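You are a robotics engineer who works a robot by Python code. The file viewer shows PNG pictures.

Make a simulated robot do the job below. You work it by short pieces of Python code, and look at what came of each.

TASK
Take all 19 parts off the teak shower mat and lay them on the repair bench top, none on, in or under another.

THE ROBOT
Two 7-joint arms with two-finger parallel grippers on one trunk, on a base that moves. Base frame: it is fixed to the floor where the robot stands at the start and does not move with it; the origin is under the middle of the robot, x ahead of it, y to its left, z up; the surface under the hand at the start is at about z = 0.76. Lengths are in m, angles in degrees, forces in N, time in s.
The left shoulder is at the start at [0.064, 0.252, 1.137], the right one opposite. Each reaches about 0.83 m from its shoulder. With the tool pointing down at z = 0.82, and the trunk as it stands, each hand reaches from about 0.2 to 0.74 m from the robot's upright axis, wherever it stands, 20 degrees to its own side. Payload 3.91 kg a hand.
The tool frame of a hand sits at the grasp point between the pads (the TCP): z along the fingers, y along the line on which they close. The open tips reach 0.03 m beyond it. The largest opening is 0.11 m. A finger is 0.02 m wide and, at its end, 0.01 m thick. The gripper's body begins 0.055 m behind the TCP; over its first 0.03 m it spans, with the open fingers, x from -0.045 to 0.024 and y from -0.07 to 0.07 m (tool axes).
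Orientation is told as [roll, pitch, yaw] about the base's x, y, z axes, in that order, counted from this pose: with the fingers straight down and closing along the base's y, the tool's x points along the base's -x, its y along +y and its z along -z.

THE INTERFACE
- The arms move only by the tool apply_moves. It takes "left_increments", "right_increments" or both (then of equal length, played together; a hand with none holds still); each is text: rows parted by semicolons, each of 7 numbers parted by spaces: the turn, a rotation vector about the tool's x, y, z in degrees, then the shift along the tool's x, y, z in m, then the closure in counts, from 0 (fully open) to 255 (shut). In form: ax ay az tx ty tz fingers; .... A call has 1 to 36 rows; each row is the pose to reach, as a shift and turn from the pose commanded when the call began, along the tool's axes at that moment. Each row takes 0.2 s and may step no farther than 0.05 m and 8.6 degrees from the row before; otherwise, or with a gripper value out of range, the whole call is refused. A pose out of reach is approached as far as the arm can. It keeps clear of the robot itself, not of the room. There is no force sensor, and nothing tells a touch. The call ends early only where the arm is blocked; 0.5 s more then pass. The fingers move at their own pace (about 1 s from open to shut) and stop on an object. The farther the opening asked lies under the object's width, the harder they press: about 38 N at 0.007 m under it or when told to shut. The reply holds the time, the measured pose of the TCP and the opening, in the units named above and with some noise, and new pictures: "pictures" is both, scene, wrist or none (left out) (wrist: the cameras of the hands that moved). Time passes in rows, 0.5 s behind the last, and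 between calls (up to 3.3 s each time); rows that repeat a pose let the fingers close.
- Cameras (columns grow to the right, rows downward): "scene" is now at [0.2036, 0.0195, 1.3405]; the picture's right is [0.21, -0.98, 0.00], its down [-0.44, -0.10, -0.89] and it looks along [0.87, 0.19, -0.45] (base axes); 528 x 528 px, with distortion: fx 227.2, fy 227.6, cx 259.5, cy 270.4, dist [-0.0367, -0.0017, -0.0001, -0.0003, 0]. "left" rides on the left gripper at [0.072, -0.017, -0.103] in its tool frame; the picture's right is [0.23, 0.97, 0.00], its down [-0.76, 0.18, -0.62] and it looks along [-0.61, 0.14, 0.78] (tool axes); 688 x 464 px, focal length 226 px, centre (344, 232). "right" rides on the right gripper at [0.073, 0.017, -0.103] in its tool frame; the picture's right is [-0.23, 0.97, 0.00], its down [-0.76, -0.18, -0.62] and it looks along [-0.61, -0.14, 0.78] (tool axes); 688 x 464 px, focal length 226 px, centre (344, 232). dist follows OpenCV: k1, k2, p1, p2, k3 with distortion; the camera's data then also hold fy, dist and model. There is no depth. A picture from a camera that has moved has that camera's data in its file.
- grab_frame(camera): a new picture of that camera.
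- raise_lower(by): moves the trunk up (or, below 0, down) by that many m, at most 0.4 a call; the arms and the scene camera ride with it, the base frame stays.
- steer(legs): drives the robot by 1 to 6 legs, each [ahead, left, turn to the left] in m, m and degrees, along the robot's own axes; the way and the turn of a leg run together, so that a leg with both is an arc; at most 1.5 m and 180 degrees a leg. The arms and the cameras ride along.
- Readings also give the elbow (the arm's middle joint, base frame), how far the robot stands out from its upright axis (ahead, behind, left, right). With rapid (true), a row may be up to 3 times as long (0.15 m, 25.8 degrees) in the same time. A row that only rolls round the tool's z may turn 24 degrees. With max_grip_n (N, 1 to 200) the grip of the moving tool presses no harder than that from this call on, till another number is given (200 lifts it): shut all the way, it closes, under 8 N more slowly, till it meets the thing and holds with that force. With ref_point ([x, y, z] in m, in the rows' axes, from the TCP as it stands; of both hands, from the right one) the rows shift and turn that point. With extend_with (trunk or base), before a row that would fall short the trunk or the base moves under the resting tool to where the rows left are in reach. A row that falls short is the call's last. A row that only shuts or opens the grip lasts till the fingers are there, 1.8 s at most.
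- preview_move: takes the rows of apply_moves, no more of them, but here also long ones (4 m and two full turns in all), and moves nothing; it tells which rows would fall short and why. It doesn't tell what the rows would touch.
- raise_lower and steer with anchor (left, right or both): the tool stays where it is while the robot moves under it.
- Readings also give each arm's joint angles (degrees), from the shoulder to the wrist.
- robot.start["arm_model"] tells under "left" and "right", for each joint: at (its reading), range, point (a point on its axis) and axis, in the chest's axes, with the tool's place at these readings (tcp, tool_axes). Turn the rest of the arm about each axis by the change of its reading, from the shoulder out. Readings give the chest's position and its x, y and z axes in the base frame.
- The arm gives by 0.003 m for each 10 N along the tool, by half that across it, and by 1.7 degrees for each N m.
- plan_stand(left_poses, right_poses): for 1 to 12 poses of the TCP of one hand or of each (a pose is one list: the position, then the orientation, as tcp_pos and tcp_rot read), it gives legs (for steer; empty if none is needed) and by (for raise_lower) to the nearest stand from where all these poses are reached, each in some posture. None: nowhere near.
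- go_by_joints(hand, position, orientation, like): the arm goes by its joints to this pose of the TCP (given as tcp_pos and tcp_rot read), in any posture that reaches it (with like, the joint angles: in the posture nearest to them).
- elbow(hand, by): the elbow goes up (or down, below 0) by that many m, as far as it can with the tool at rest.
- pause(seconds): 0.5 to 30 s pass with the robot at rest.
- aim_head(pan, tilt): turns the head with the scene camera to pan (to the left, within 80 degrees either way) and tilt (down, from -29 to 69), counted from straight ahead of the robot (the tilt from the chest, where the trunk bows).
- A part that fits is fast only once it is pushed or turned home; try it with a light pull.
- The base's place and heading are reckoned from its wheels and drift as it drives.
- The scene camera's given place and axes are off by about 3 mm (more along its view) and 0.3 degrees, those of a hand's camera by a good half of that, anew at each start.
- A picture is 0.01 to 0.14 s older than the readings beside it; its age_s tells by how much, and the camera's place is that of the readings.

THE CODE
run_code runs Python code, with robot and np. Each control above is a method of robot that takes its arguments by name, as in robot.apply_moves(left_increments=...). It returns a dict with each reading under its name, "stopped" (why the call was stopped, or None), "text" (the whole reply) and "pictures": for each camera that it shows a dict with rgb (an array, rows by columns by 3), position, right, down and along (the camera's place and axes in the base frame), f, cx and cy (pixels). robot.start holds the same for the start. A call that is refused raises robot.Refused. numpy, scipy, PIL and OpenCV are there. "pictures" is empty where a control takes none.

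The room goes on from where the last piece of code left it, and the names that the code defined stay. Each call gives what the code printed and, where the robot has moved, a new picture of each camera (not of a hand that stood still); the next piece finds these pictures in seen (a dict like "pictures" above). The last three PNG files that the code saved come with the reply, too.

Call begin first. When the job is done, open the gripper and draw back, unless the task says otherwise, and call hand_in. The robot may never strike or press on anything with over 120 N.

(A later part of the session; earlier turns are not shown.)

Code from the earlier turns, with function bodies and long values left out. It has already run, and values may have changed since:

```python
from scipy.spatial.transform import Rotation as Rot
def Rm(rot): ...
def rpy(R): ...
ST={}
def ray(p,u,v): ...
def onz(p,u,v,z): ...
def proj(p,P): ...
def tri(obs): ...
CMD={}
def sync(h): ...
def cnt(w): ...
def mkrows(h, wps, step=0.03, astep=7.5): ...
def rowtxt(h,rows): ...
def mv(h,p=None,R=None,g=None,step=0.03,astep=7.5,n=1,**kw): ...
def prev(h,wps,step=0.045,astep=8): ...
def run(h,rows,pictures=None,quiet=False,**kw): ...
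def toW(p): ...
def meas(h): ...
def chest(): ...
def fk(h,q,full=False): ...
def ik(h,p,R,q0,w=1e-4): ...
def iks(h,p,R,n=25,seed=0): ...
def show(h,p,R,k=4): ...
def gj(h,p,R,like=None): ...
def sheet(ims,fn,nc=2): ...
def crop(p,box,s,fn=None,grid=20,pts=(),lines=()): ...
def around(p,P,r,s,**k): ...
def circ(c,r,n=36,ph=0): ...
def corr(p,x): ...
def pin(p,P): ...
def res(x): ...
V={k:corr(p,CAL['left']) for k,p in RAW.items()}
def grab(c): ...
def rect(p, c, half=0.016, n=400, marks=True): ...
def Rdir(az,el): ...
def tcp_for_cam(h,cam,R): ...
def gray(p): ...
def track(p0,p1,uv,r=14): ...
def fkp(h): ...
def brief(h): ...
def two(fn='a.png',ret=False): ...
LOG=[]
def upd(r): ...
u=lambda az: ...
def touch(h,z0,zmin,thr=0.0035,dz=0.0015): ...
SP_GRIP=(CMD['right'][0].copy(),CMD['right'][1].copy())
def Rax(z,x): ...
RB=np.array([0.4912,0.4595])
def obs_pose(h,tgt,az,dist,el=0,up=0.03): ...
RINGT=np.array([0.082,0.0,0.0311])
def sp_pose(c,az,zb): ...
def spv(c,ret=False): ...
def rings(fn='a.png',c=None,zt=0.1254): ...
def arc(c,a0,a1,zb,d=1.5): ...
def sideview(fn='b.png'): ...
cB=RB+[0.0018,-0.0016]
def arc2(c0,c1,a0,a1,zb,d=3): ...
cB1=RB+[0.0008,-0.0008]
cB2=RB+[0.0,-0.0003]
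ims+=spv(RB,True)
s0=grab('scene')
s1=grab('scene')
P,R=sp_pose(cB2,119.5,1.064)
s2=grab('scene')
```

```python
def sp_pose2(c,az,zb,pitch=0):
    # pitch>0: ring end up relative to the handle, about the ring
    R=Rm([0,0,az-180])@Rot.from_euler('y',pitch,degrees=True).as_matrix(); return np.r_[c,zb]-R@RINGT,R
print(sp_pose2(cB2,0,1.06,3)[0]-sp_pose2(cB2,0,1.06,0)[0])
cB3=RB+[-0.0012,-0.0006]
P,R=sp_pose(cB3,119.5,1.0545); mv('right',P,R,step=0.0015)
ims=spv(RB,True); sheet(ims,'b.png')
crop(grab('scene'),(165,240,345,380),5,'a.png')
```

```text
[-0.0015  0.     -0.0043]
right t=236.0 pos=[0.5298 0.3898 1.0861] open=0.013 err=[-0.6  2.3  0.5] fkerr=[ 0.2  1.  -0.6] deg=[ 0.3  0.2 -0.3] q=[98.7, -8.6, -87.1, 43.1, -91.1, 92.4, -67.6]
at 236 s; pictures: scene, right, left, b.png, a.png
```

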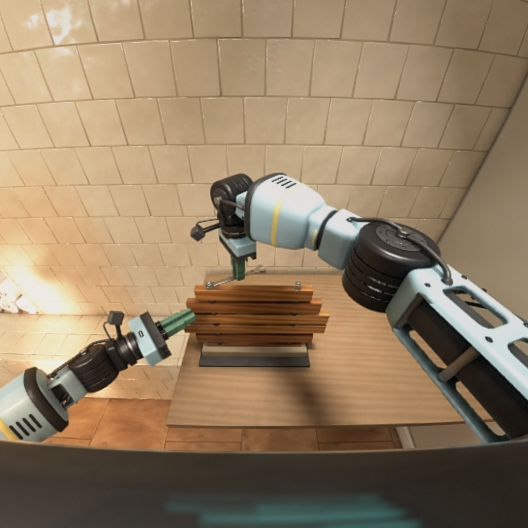

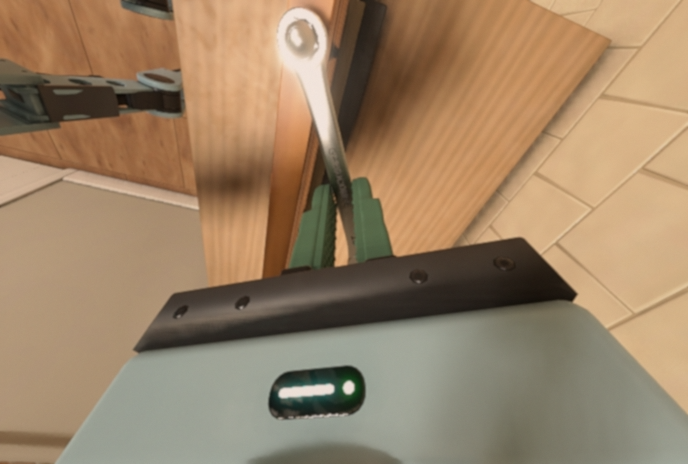

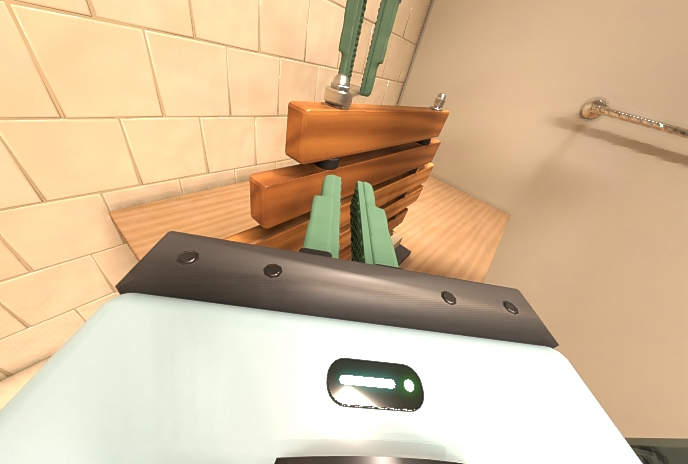

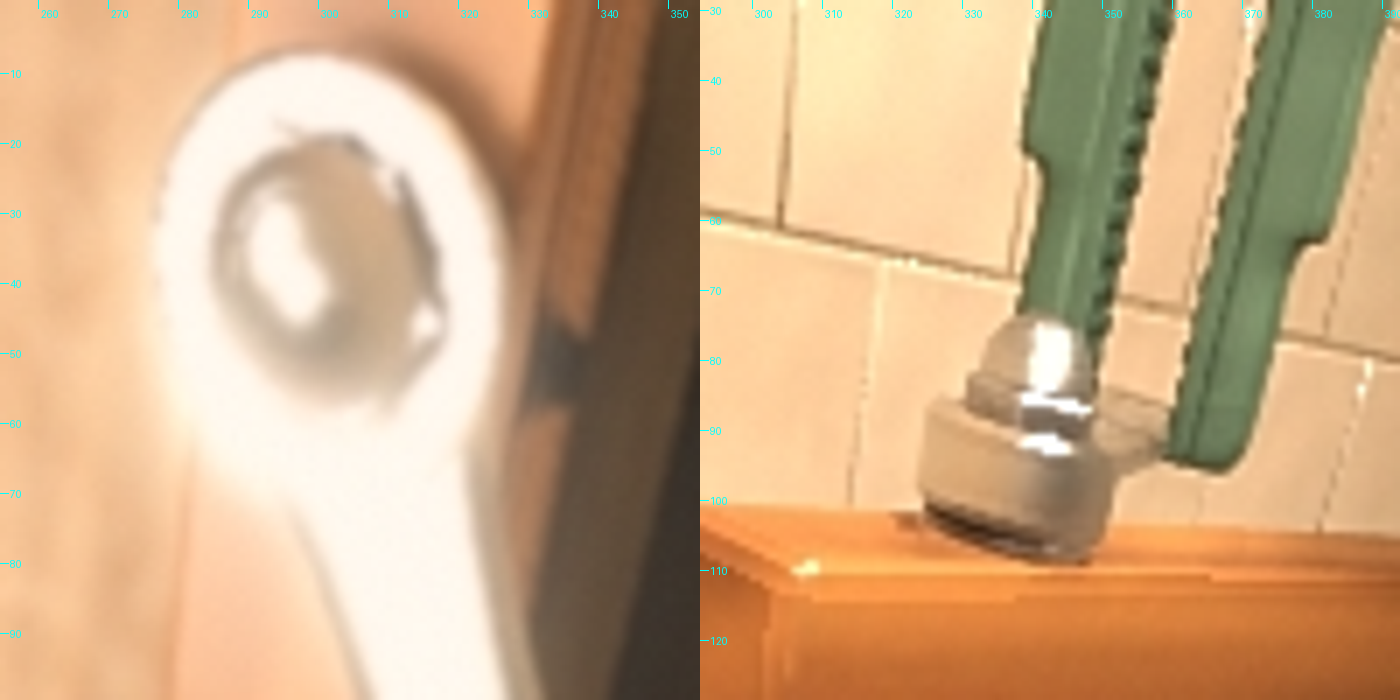

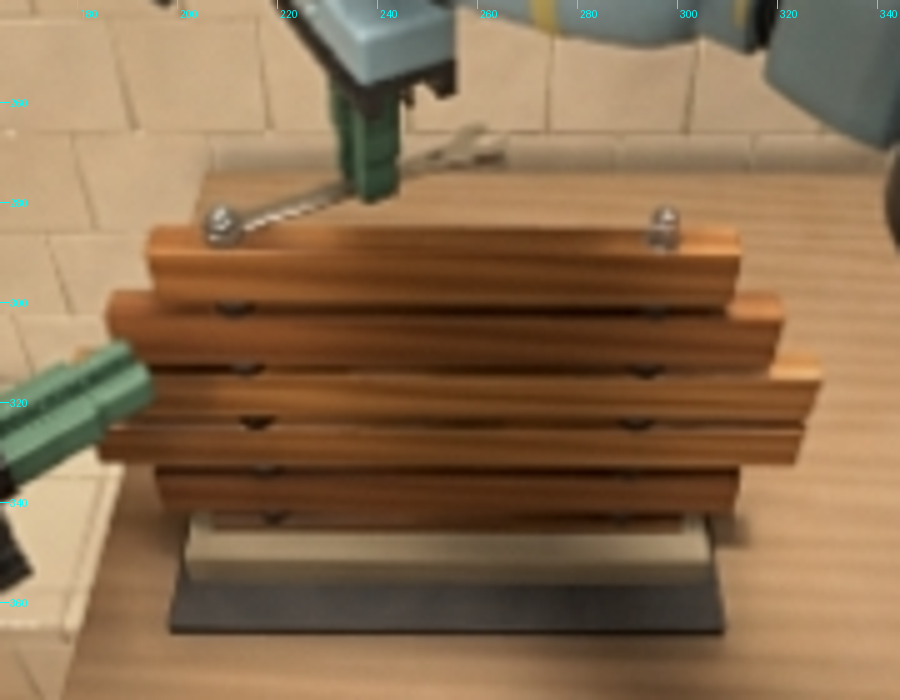

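```python
cB3=RB+[-0.0012,0.0003]
def wig(c,az,z0,z1,p0,p1,n=6,amp=1.3):
    rows=[]
    for i in range(1,n+1):
        a=az+(amp*(-1)**i if i<n else 0)
        P,R=sp_pose2(c,a,z0+(z1-z0)*i/n,p0+(p1-p0)*i/n); rows+= [(P,R,255)]*(2 if i<n else 1)
    return rows
run('right',wig(cB3,119.5,1.0545,1.0585,0,1.5)); ims=spv(RB,True)
run('right',wig(cB3,119.5,1.0585,1.062,1.5,2.5)); ims+=spv(RB,True)
sheet(ims,'b.png')
```

```text
right t=238.4 pos=[0.5296 0.3878 1.0855] open=0.013 err=[-1.2  0.  -1.9] fkerr=[-0.7  1.  -0.7] deg=[ 0.1  0.2 -0.3] q=[98.6, -8.1, -86.4, 43.4, -90.4, 92.3, -67.7]
right t=240.9 pos=[0.5309 0.3876 1.0886] open=0.013 err=[-0.1  0.3 -0.9] fkerr=[ 0.1  0.3 -1.1] deg=[ 0.1  0.3 -0.4] q=[98.6, -7.9, -86.0, 42.9, -89.8, 92.3, -68.2]
at 241 s; pictures: scene, b.png
```

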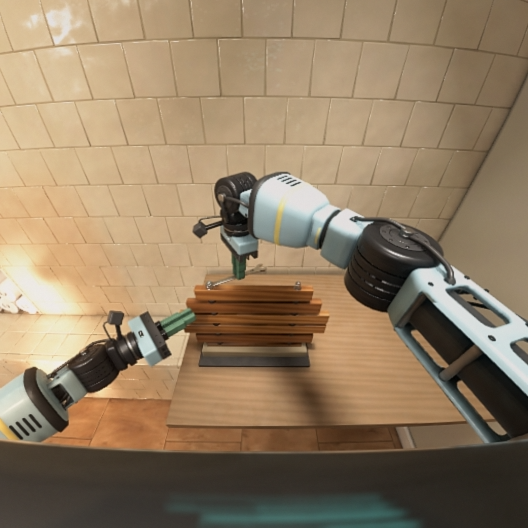

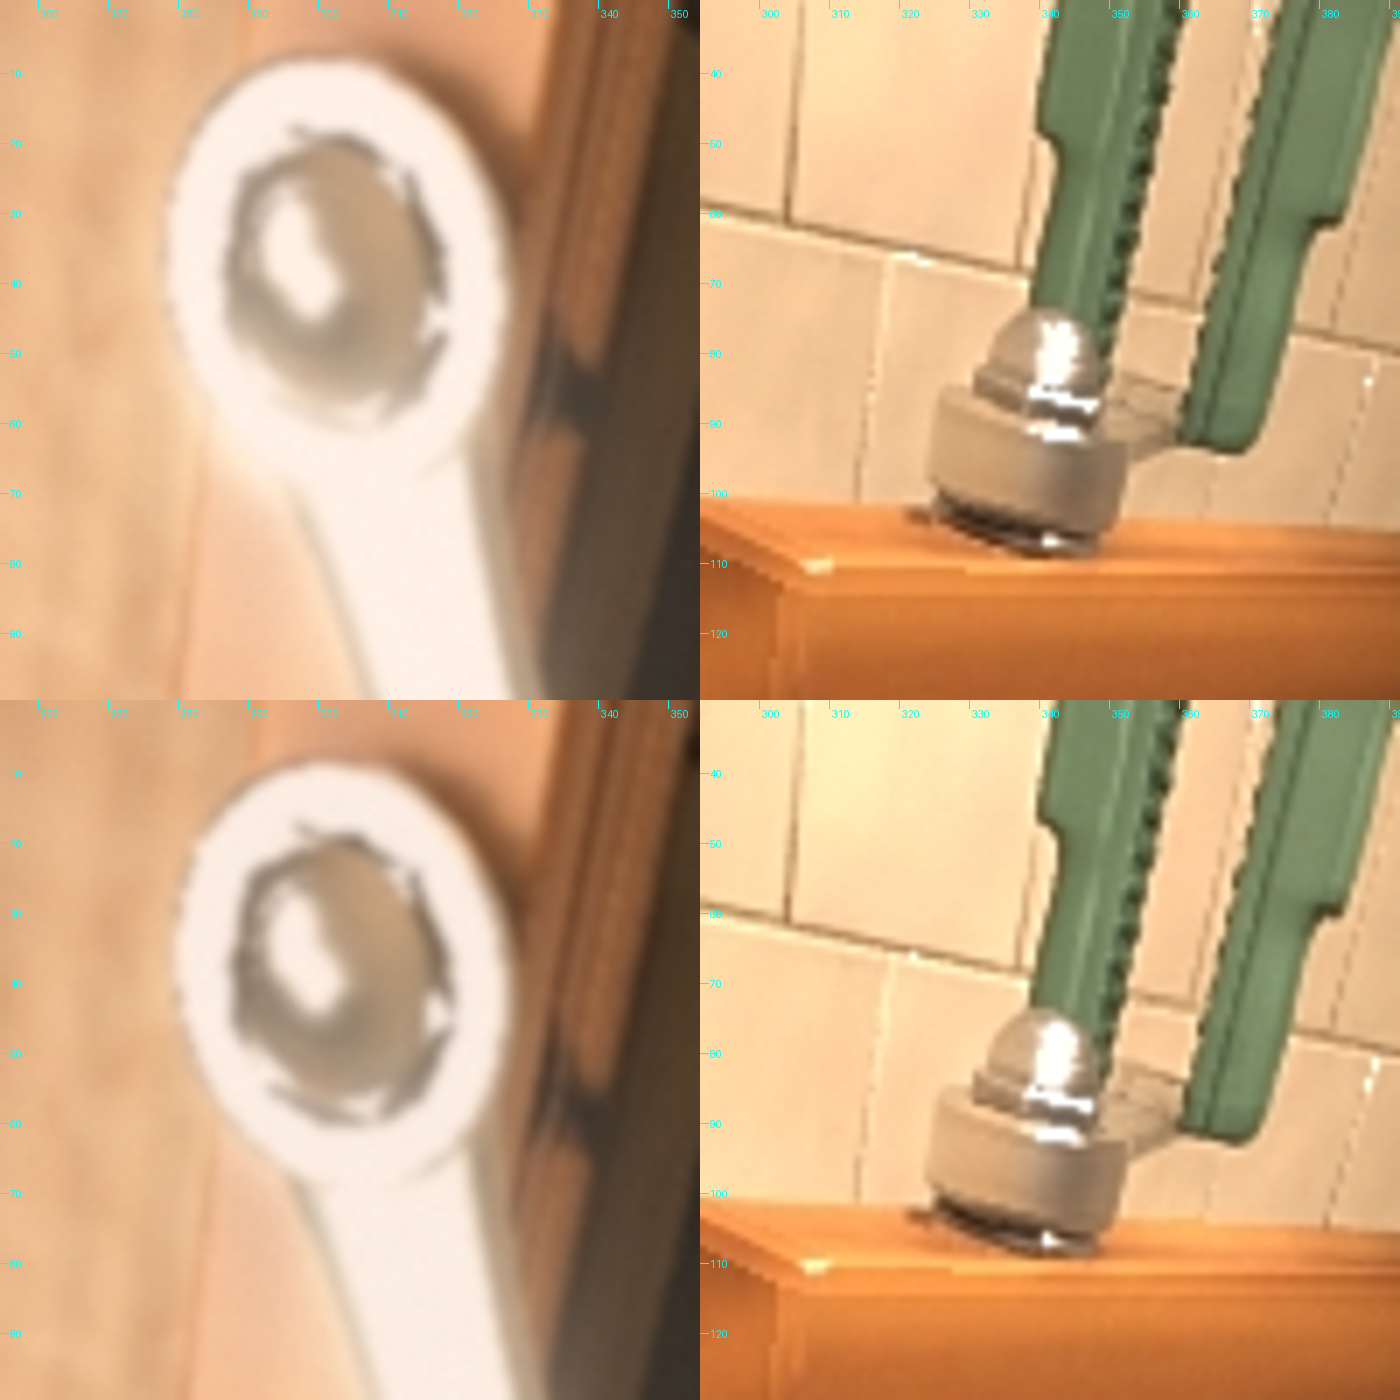

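```python
def wig2(c,az,g0,g1,p0,p1,n=24,amp=3.0,r=0.0012):
    # g: level-equivalent height at the grip
    rows=[]
    for i in range(1,n+1):
        t=i/n; k=0 if i==n else 1
        p=p0+(p1-p0)*t; zb=g0+(g1-g0)*t+0.082*np.sin(np.radians(p))
        P,R=sp_pose2(c+k*r*np.array([0.5*np.cos(2*np.pi*i/8),np.sin(2*np.pi*i/8)]),az+k*amp*np.sin(2*np.pi*i/12),zb,p); rows.append((P,R,255))
    return rows
run('right',wig2(cB3,118.5,1.0584,1.0595,2.5,4.5)); ims=spv(RB,True)
sheet(ims,'b.png')
```

```text
right t=246.0 pos=[0.529  0.3868 1.0915] open=0.0129 err=[-1.2  1.   1. ] fkerr=[-0.6  0.1 -0.5] deg=[ 0.2  0.  -0.3] q=[98.3, -6.4, -85.1, 44.8, -89.0, 91.8, -67.0]
at 246 s; pictures: scene, b.png
```

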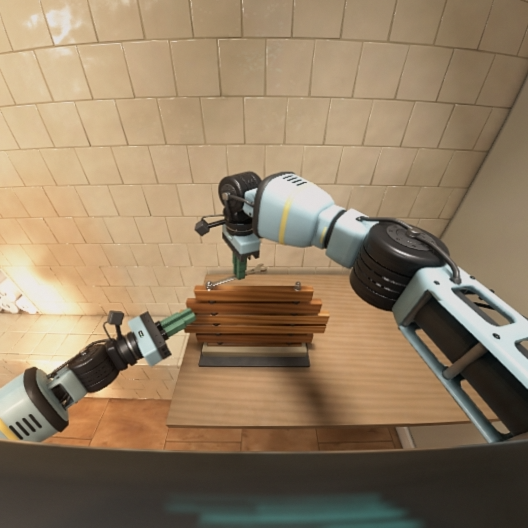

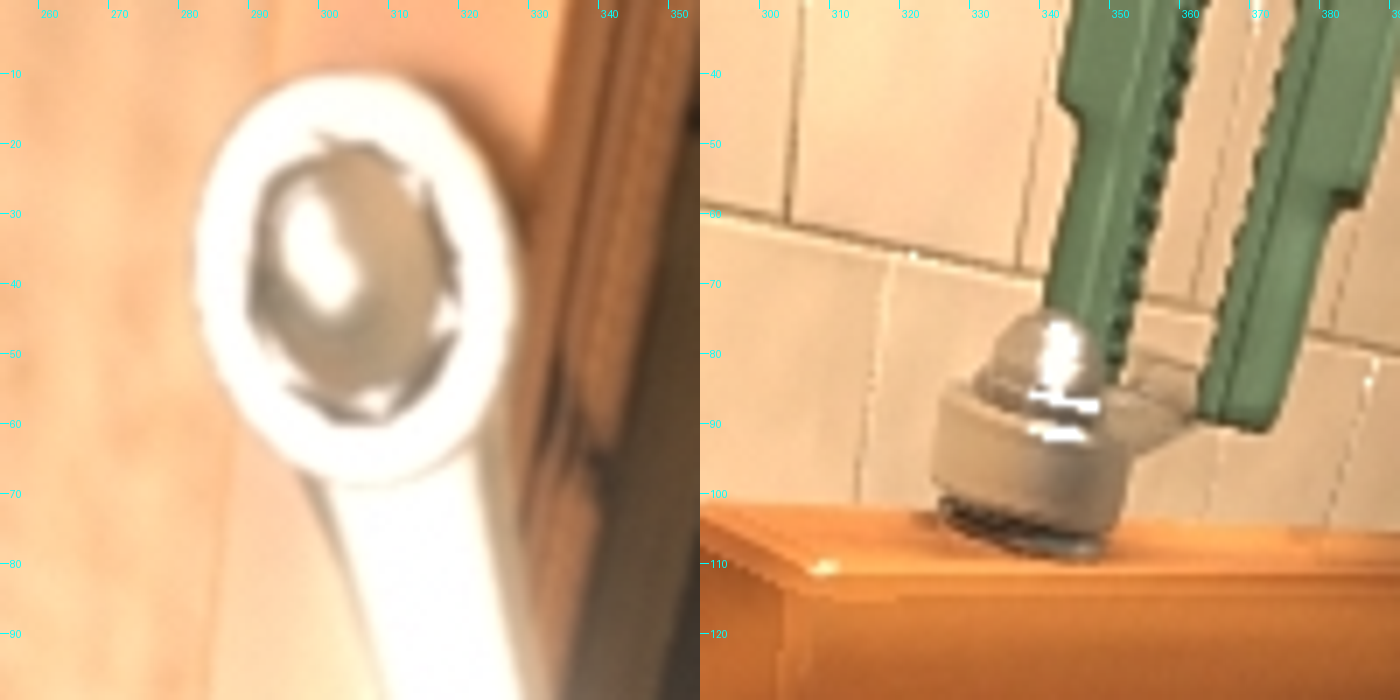

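```python
P,R=sp_pose2(cB3,119.5,1.057,0); mv('right',P,R,n=4)
def tilt_pose(c,zlow,az,el,over=0.004):
    # lowest fingertip corner 'over' beyond the axis c, at height zlow
    R=Rdir(az,el); C=np.r_[np.array(c)+over*u(az),zlow]
    return C-R@np.array([-0.01,0,0.03]),R
P1,R1=tilt_pose(RB,1.0558,-70,20)
back=np.r_[-0.05*u(-70),0.012]
wps=[(np.array([0.40,0.58,1.07]),Rdir(-60,10),cnt(0.04)),(P1+back,R1,None)]
print(prev('left',wps+[(P1,R1,None)]))
run('left',mkrows('left',wps,0.02,5))
V['l']=grab('left')
crop(V['l'],(270,110,430,250),6,'a.png',10,pts=[np.r_[RB,1.0645]])
```

```text
right t=247.3 pos=[0.5295 0.3884 1.0902] open=0.013 err=[-0.9  0.   2.1] fkerr=[0.  0.5 1. ] deg=[0.  0.4 0. ] q=[99.2, -8.9, -87.2, 42.7, -90.8, 92.9, -68.0]
every row is in reach
left t=249.7 pos=[0.4657 0.5269 1.0854] open=0.0402 err=[-1.2  0.9 -2.1] fkerr=[-0.2  0.9 -2.6] deg=[ 0.  -0.  -0.1] q=[71.3, 62.8, -74.3, 104.8, -44.3, 32.1, -65.8]
at 250 s; pictures: scene, right, left, a.png
```

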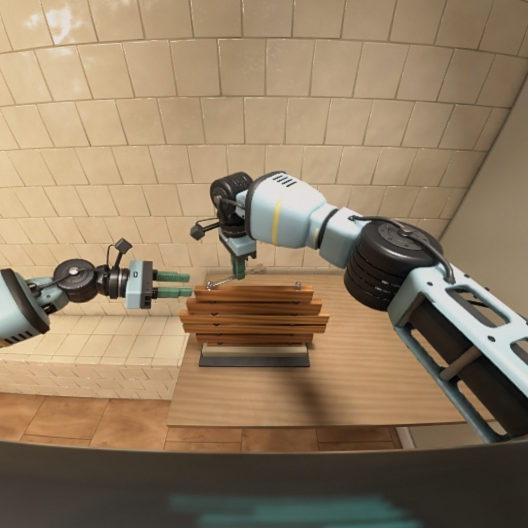

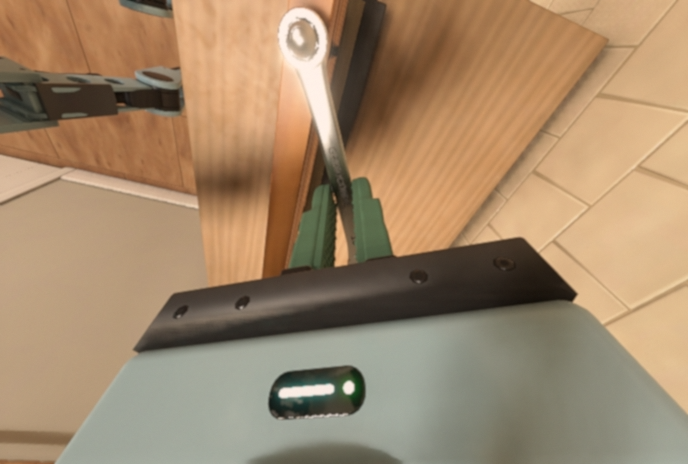

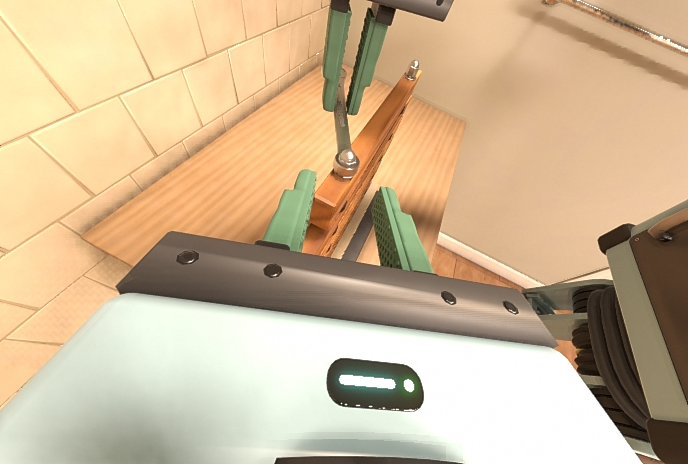

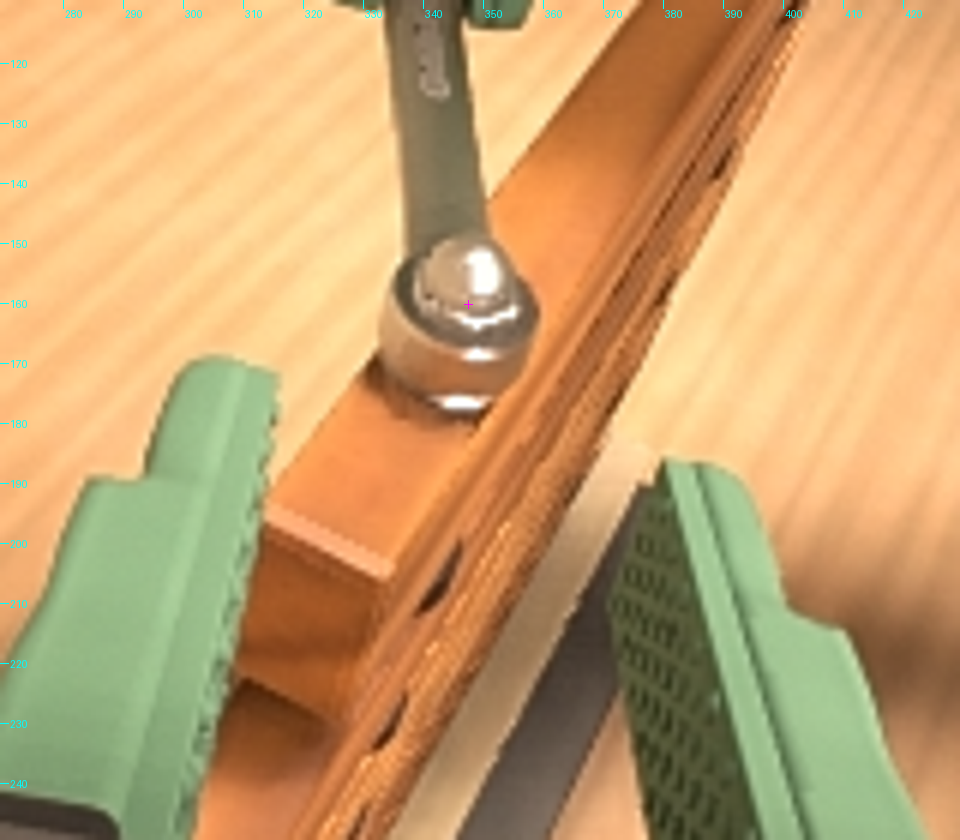

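```python
def fk_st(h,s):
    global ST
    o=dict(ST); ST.update(s); r=fkp(h)[0],meas(h)[0]; ST.update(o); return r
for h in('left','right'):
    seenq=set(); D=[]
    for s in LOG:
        k=tuple(s[h+'_joint angles'])
        if k in seenq: continue
        seenq.add(k); F,M=fk_st(h,s); D.append(M-F)
    D=np.array(D)*1000; print(h,len(D),D.mean(0),D.std(0))
def est(h): return (meas(h)[0]+fkp(h)[0])/2
def fine(h,P,R=None,tol=0.0008,it=2,axes=(1,1,1),**kw):
    mv(h,P,R,quiet=True,**kw)
    for i in range(it):
        e=(est(h)-P)*np.array(axes)
        if np.linalg.norm(e)<tol: break
        CMD[h]=(CMD[h][0]+e*0.8,CMD[h][1]); mv(h,P,R,quiet=True)
    print(brief(h))
fine('left',P1+[0,0,0.006],R1,step=0.012)
fine('left',P1,R1,step=0.003)
V['l']=grab('left')
sheet([crop(V['l'],(290,140,410,240),6,None,10,pts=[np.r_[RB,1.0645]]),crop(grab('right'),(250,0,370,100),6,None,10)],'a.png')
```

```text
left 30 [-0.1455 -0.0903  0.1452] [0.6251 1.1469 0.6458]
right 76 [-0.5407  0.4936  0.0897] [0.7413 1.1514 0.8296]
left t=252.3 pos=[0.4836 0.4801 1.0812] open=0.0402 err=[-0.5  1.1 -0.3] fkerr=[ 0.1  0.4 -0. ] deg=[ 0.  -0.1 -0. ] q=[74.6, 55.6, -78.0, 102.7, -50.3, 27.8, -59.3]
left t=254.0 pos=[0.4836 0.4786 1.0774] open=0.0402 err=[-0.5 -0.4  1.9] fkerr=[-0.  -0.2  1.7] deg=[-0.1 -0.2 -0. ] q=[74.0, 55.4, -77.9, 102.5, -50.3, 27.6, -59.9]
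at 254 s; pictures: scene, left, a.png
```

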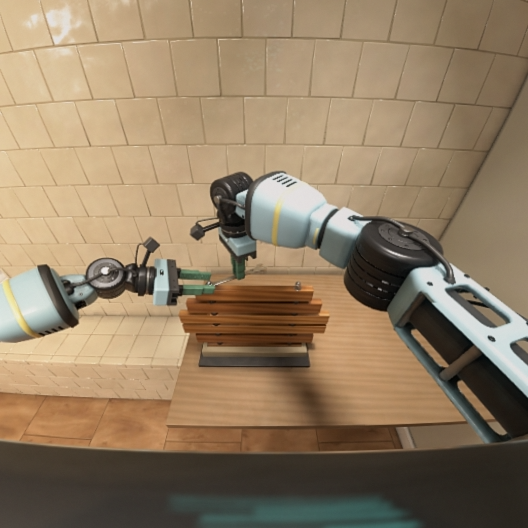

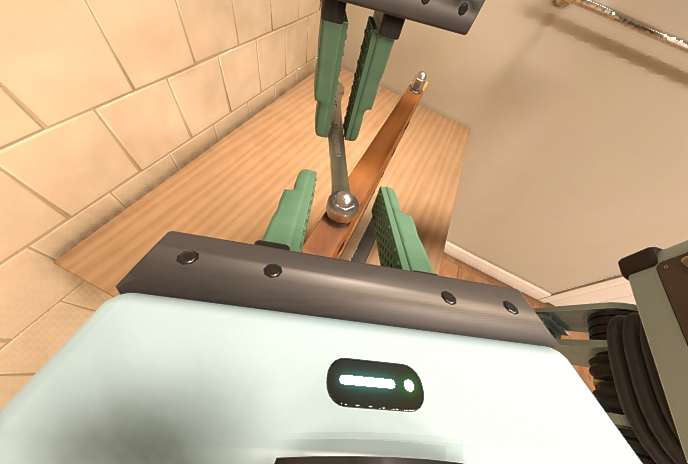

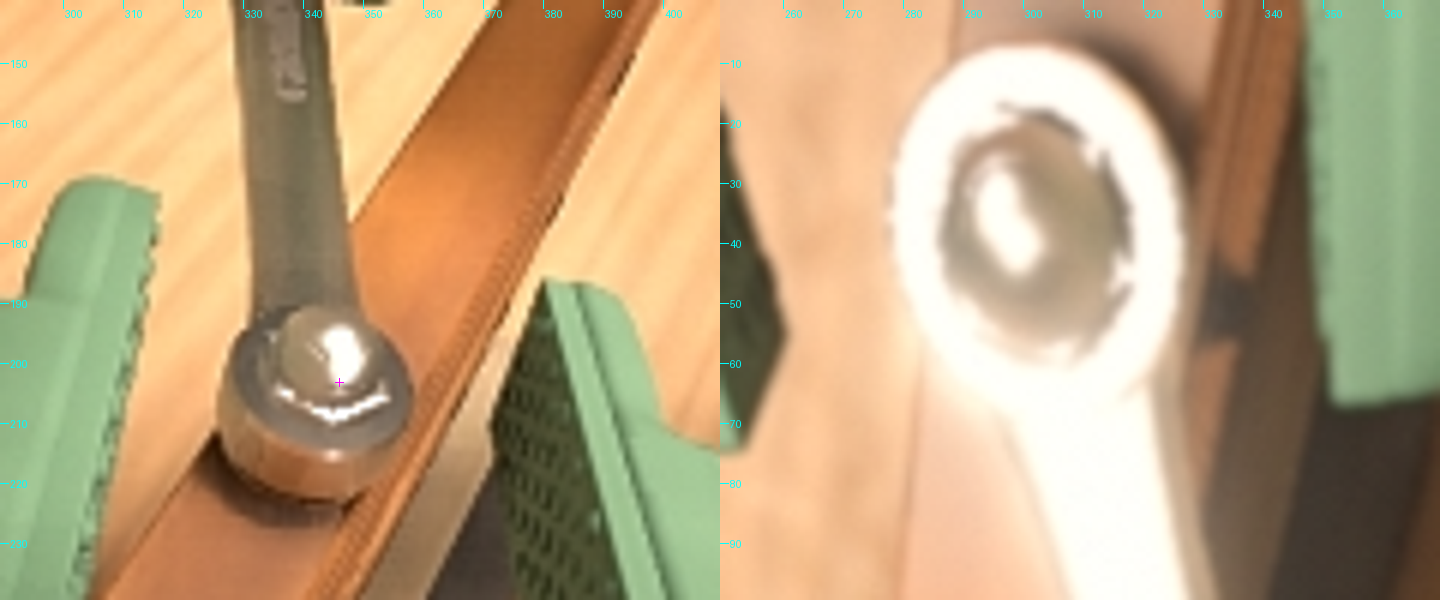

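```python
P1c=P1+R1@np.array([0,-0.0012,0])
mv('left',P1c,R1,cnt(0.028),n=2)
mv('left',g=255,max_grip_n=15)
def both(dl,dr,n,**kw):
    rl=mkrows('left',[(CMD['left'][0]+dl,None,None,n)]); rr=mkrows('right',[(CMD['right'][0]+dr,None,None,n)])
    r=upd(robot.apply_moves(left_increments=rowtxt('left',rl),right_increments=rowtxt('right',rr),**kw))
    CMD['left']=(rl[-1][0],rl[-1][1]);CMD['right']=(rr[-1][0],rr[-1][1])
    print(r['stopped']);print(brief('left'));print(brief('right'))
def lr():
    V['l']=grab('left');V['r']=grab('right');V['s']=grab('scene')
    return [crop(V['l'],(290,140,410,240),5,None,10),crop(V['r'],(250,0,370,100),5,None,10),crop(V['s'],(175,255,325,375),4,None,20)]
ims=lr()
both(np.array([0,0,0.008]),np.array([0,0,0.006]),6)
ims+=lr(); sheet(ims,'a.png',3)
```

```text
left t=254.9 pos=[0.4859 0.4792 1.0783] open=0.0281 err=[ 0.7 -0.2  2.8] fkerr=[ 1.  -0.   2.4] deg=[-0.2 -0.2 -0. ] q=[75.3, 55.3, -79.6, 101.9, -48.3, 27.3, -61.3]
left t=255.9 pos=[0.4857 0.4788 1.0783] open=0.0192 err=[ 0.5 -0.6  2.8] fkerr=[ 0.3 -0.9  2.1] deg=[-0.1 -0.  -0.2] q=[75.1, 55.2, -79.4, 101.8, -48.1, 27.6, -61.5]
None
left t=257.2 pos=[0.4848 0.4803 1.0844] open=0.0192 err=[-0.5  0.8  0.9] fkerr=[-0.1 -0.5  0.9] deg=[-0.1 -0.  -0.2] q=[76.2, 55.6, -79.8, 102.5, -48.7, 27.4, -60.0]
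right t=257.2 pos=[0.5299 0.3878 1.0938] open=0.013 err=[-0.5 -0.6 -0.3] fkerr=[-0.2 -0.3 -0.8] deg=[ 0.2 -0.1 -0.3] q=[99.5, -8.3, -87.0, 43.8, -90.8, 92.8, -67.1]
at 257 s; pictures: scene, right, left, a.png
```

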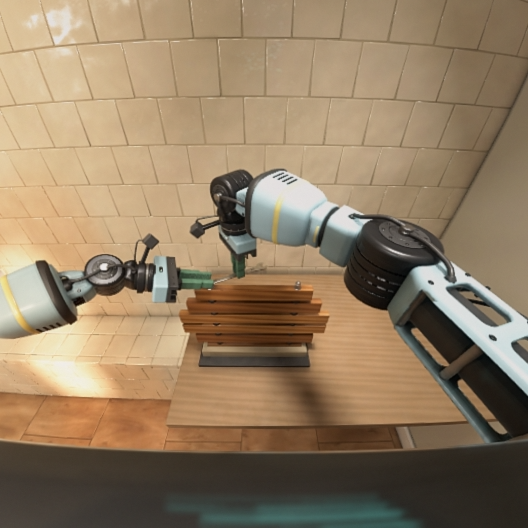

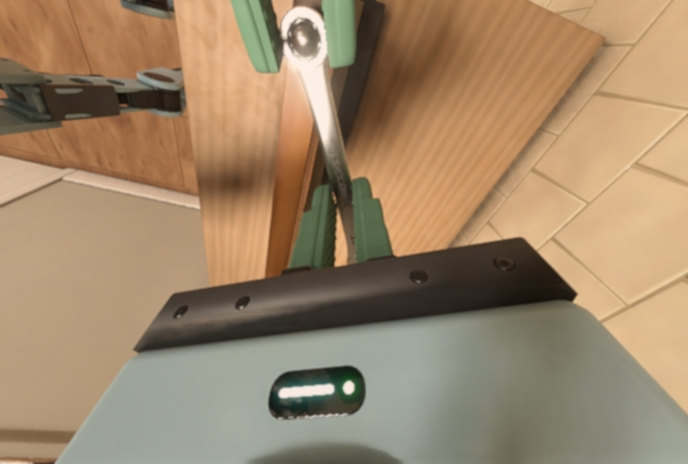

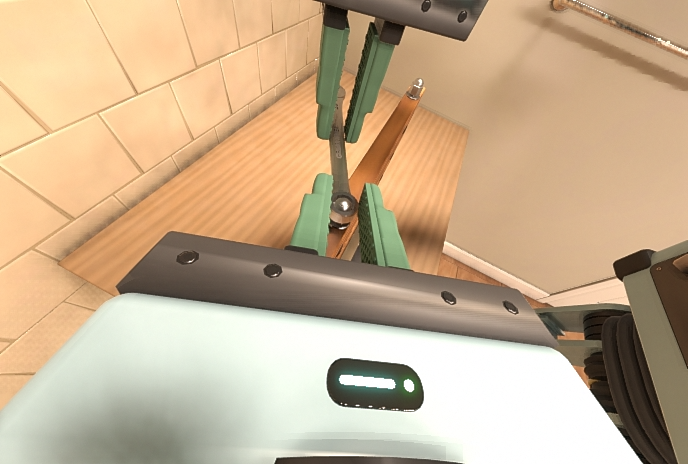

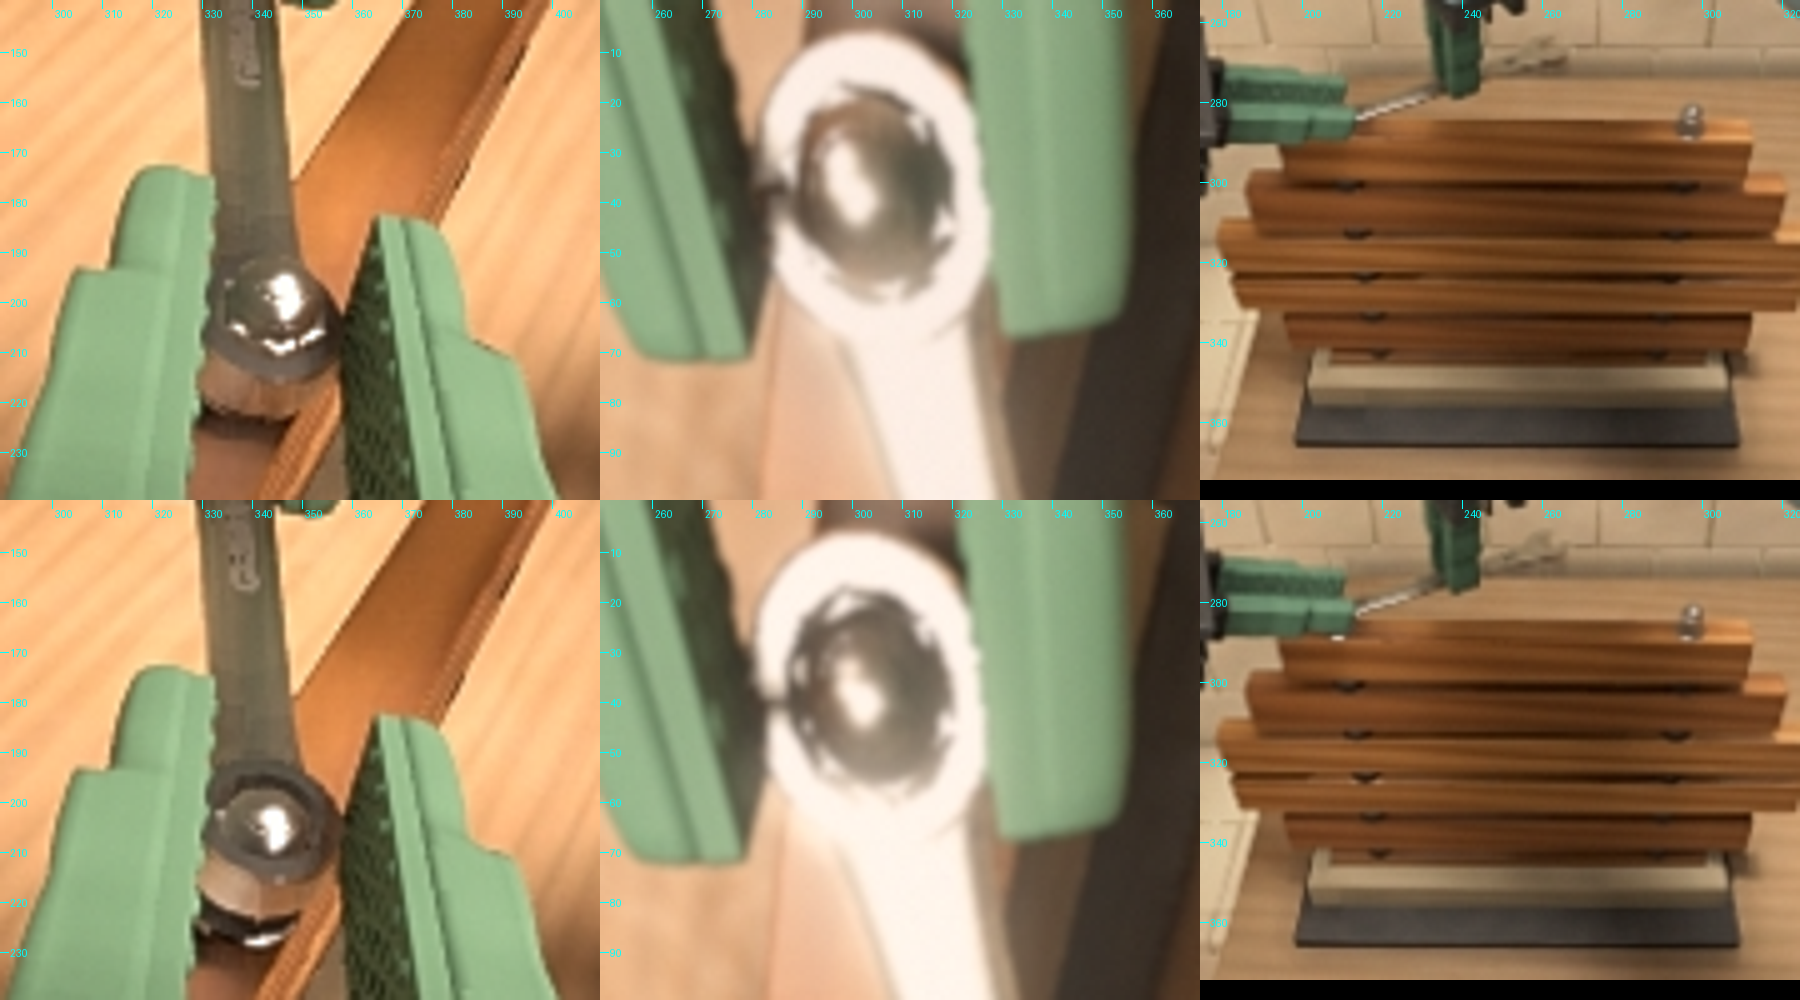

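```python
both(np.array([0,0,0.007]),np.array([0,0,0.007]),5)
ims=lr()
both(np.array([0,0,0.008]),np.array([0,0,0.008]),4)
ims+=lr(); sheet(ims,'a.png',3)
```

```text
None
left t=258.7 pos=[0.4847 0.4779 1.0915] open=0.0192 err=[-0.6 -1.5  1. ] fkerr=[ 0.  -2.2  1.6] deg=[-0.   0.1 -0.3] q=[77.3, 55.6, -80.0, 102.8, -49.0, 27.7, -58.8]
right t=258.7 pos=[0.5298 0.3876 1.1011] open=0.013 err=[-0.6 -0.8  0. ] fkerr=[-0.3 -1.2 -0.2] deg=[ 0.1 -0.4 -0.4] q=[100.2, -8.2, -86.8, 44.0, -90.6, 93.4, -66.9]
None
left t=259.9 pos=[0.4855 0.4788 1.0999] open=0.0192 err=[ 0.2 -0.6  1.4] fkerr=[ 0.4 -0.8  1.5] deg=[-0.   0.1 -0.3] q=[78.4, 56.0, -80.1, 103.2, -49.3, 28.1, -57.4]
right t=259.9 pos=[0.5303 0.3872 1.1091] open=0.013 err=[-0.  -1.2  0. ] fkerr=[ 0.1 -0.4  0.1] deg=[ 0.1 -0.4 -0.4] q=[101.0, -8.6, -86.5, 43.3, -90.3, 94.1, -67.1]
at 260 s; pictures: scene, right, left, a.png
```

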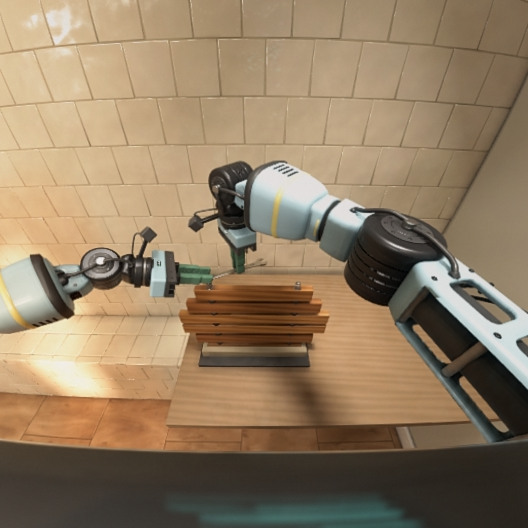

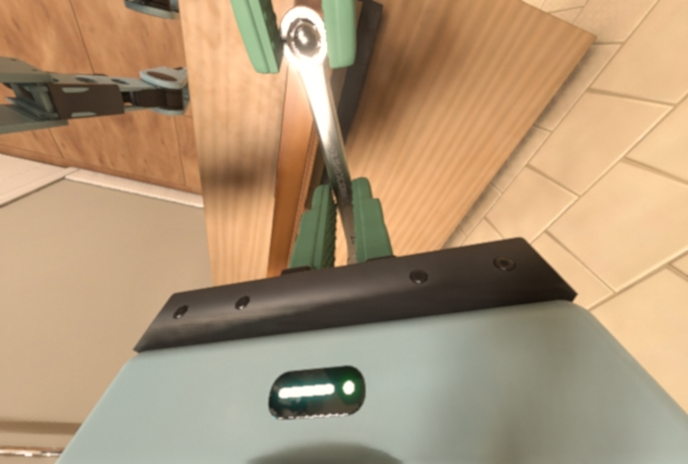

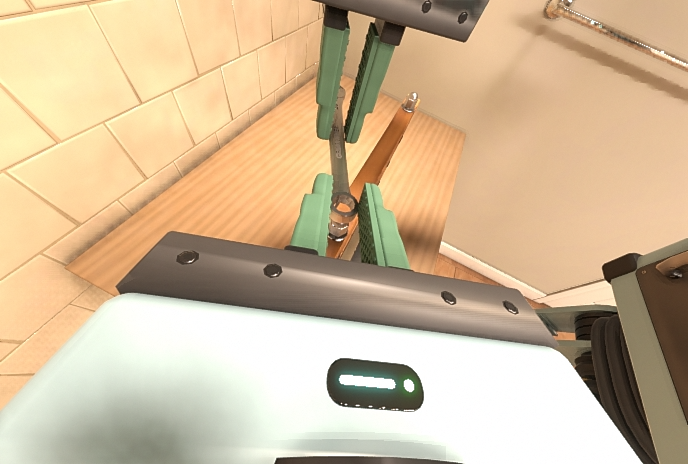

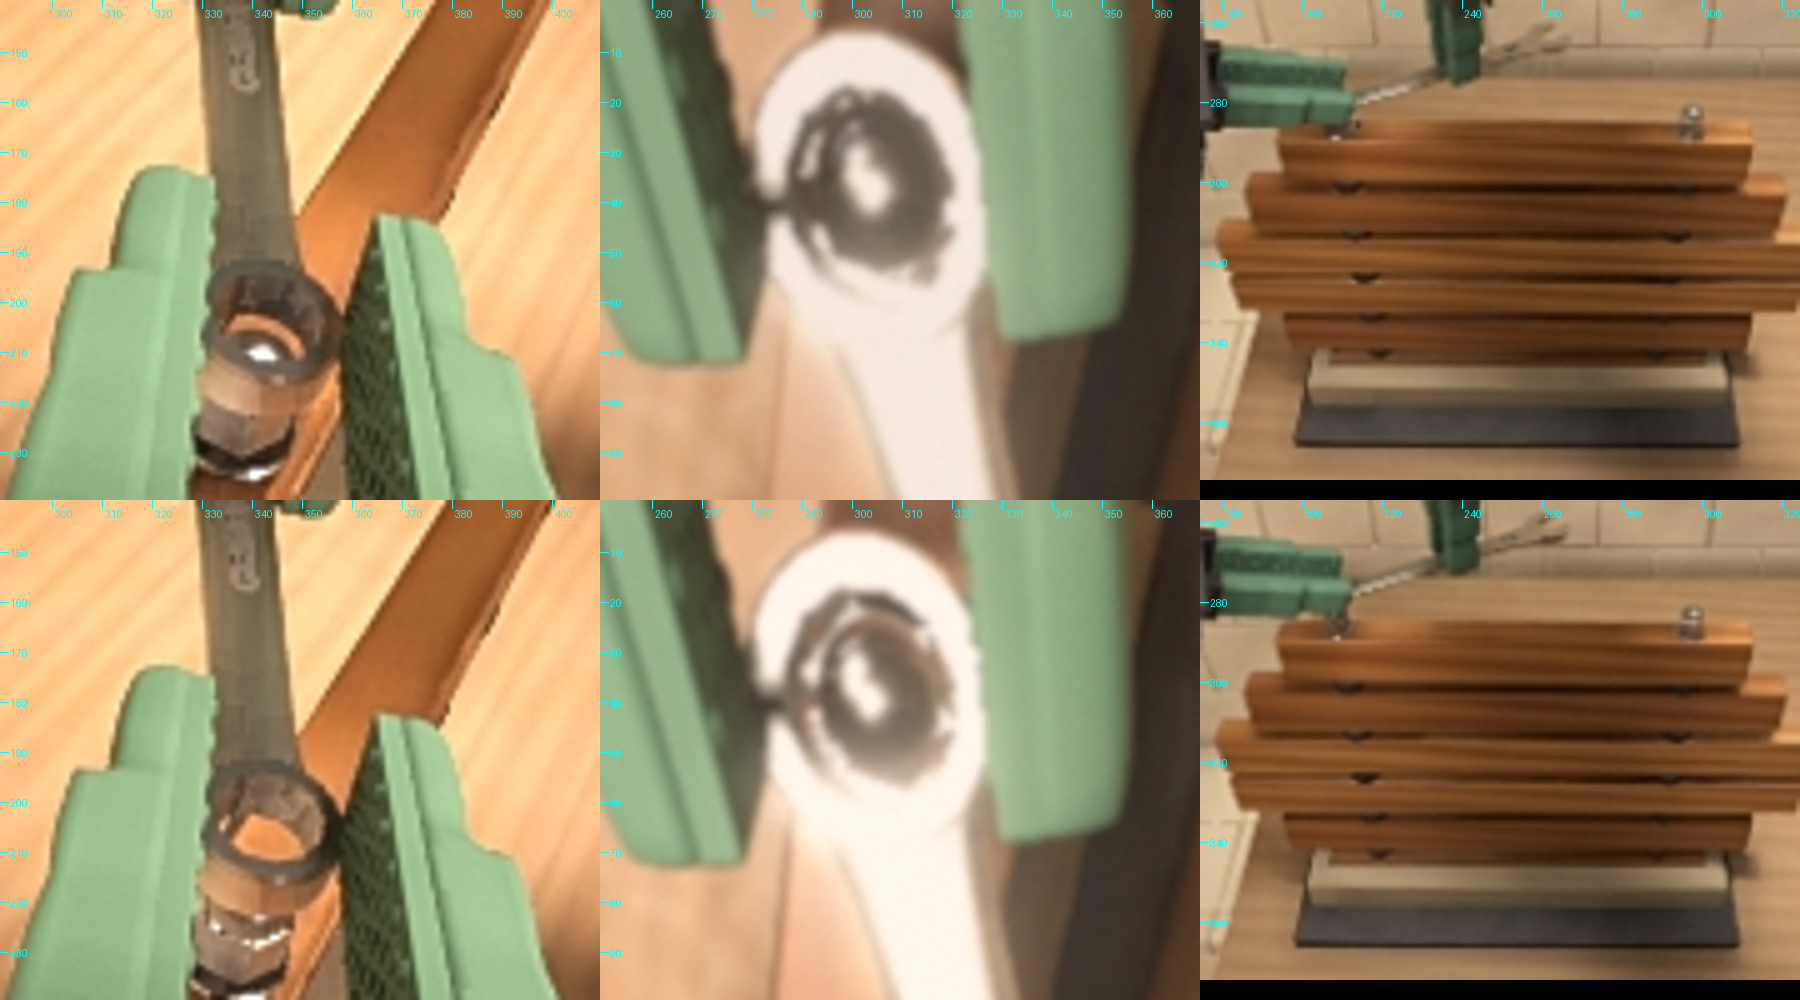

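```python
both(np.array([0,0,0.008]),np.array([0,0,0.008]),2)
mv('left',g=cnt(0.04),max_grip_n=200)
mv('left',CMD['left'][0]+np.r_[-0.07*u(-70),0.015],step=0.02)
mv('left',[0.41,0.62,1.10],Rdir(-50,20))
mv('right',CMD['right'][0]+[0,0,0.03],step=0.015)
mv('right',[0.48,0.05,1.14],SP_GRIP[1],step=0.025)
mv('right',SP_GRIP[0]+[0,0,0.1],step=0.025)
mv('right',SP_GRIP[0]+[0,0,0.015],step=0.02)
mv('right',SP_GRIP[0]+[0,0,0.0],step=0.003)
crop(grab('right'),(240,0,420,280),3,'a.png')
```

```text
None
left t=260.6 pos=[0.4849 0.4786 1.1085] open=0.0192 err=[-0.3 -0.8  2. ] fkerr=[ 0.2 -1.7  1.1] deg=[0. 0. 0.] q=[79.5, 56.1, -80.3, 103.6, -49.8, 28.3, -56.1]
right t=260.6 pos=[0.5304 0.3882 1.1164] open=0.013 err=[ 0.  -0.3 -0.7] fkerr=[ 0.2 -0.7 -1.5] deg=[ 0.  -0.4 -0.4] q=[101.6, -8.8, -86.3, 42.8, -90.0, 94.7, -67.4]
left t=261.2 pos=[0.4871 0.4786 1.1093] open=0.0404 err=[ 1.9 -0.8  2.8] fkerr=[ 2.1 -1.1  2.8] deg=[0. 0. 0.] q=[79.8, 56.0, -80.3, 103.3, -49.8, 28.5, -56.0]
left t=262.6 pos=[0.4611 0.5427 1.1237] open=0.0404 err=[-0.2 -2.5  2.2] fkerr=[-0.5 -2.4  1.1] deg=[-0.   0.  -0.1] q=[75.5, 66.3, -74.0, 106.8, -43.2, 35.2, -62.6]
left t=263.8 pos=[0.412  0.6194 1.1032] open=0.0404 err=[ 2.  -0.6  3.2] fkerr=[ 1.7 -0.5  2.8] deg=[ 0.  -0.  -0.2] q=[69.2, 85.6, -77.0, 123.1, -47.7, 14.0, -56.1]
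right t=264.6 pos=[0.5298 0.389  1.1471] open=0.013 err=[-0.6  0.5  0. ] fkerr=[-0.3 -1.  -0.6] deg=[ 0.1 -0.  -0. ] q=[104.4, -9.4, -85.0, 41.1, -88.7, 97.2, -68.7]
right t=267.8 pos=[0.4787 0.0485 1.1388] open=0.013 err=[-1.3 -1.5 -1.2] fkerr=[-1.7 -0.1 -1.3] deg=[-0.2  0.1 -0.1] q=[101.1, 47.3, -82.3, 90.8, -87.7, 100.2, -58.6]
right t=270.6 pos=[ 0.4509 -0.1159  0.8919] open=0.013 err=[ 0.2 -1.8  0.7] fkerr=[ 0.4 -1.9  1.4] deg=[-0.3  0.  -0.1] q=[77.3, 60.4, -90.2, 79.9, -97.4, 70.4, -81.6]
right t=272.2 pos=[ 0.4499 -0.1164  0.8048] open=0.013 err=[-0.8 -2.3 -1.4] fkerr=[-0.2 -3.4 -0.6] deg=[-0.3  0.  -0.1] q=[68.9, 53.5, -91.1, 68.0, -97.9, 61.0, -85.6]
right t=273.4 pos=[ 0.4511 -0.1142  0.7937] open=0.013 err=[ 0.4 -0.1  2.5] fkerr=[-0.4 -0.6  2.3] deg=[-0.4  0.  -0.1] q=[67.8, 52.1, -91.2, 66.2, -98.1, 59.9, -85.8]
at 273 s; pictures: scene, right, left, a.png
```

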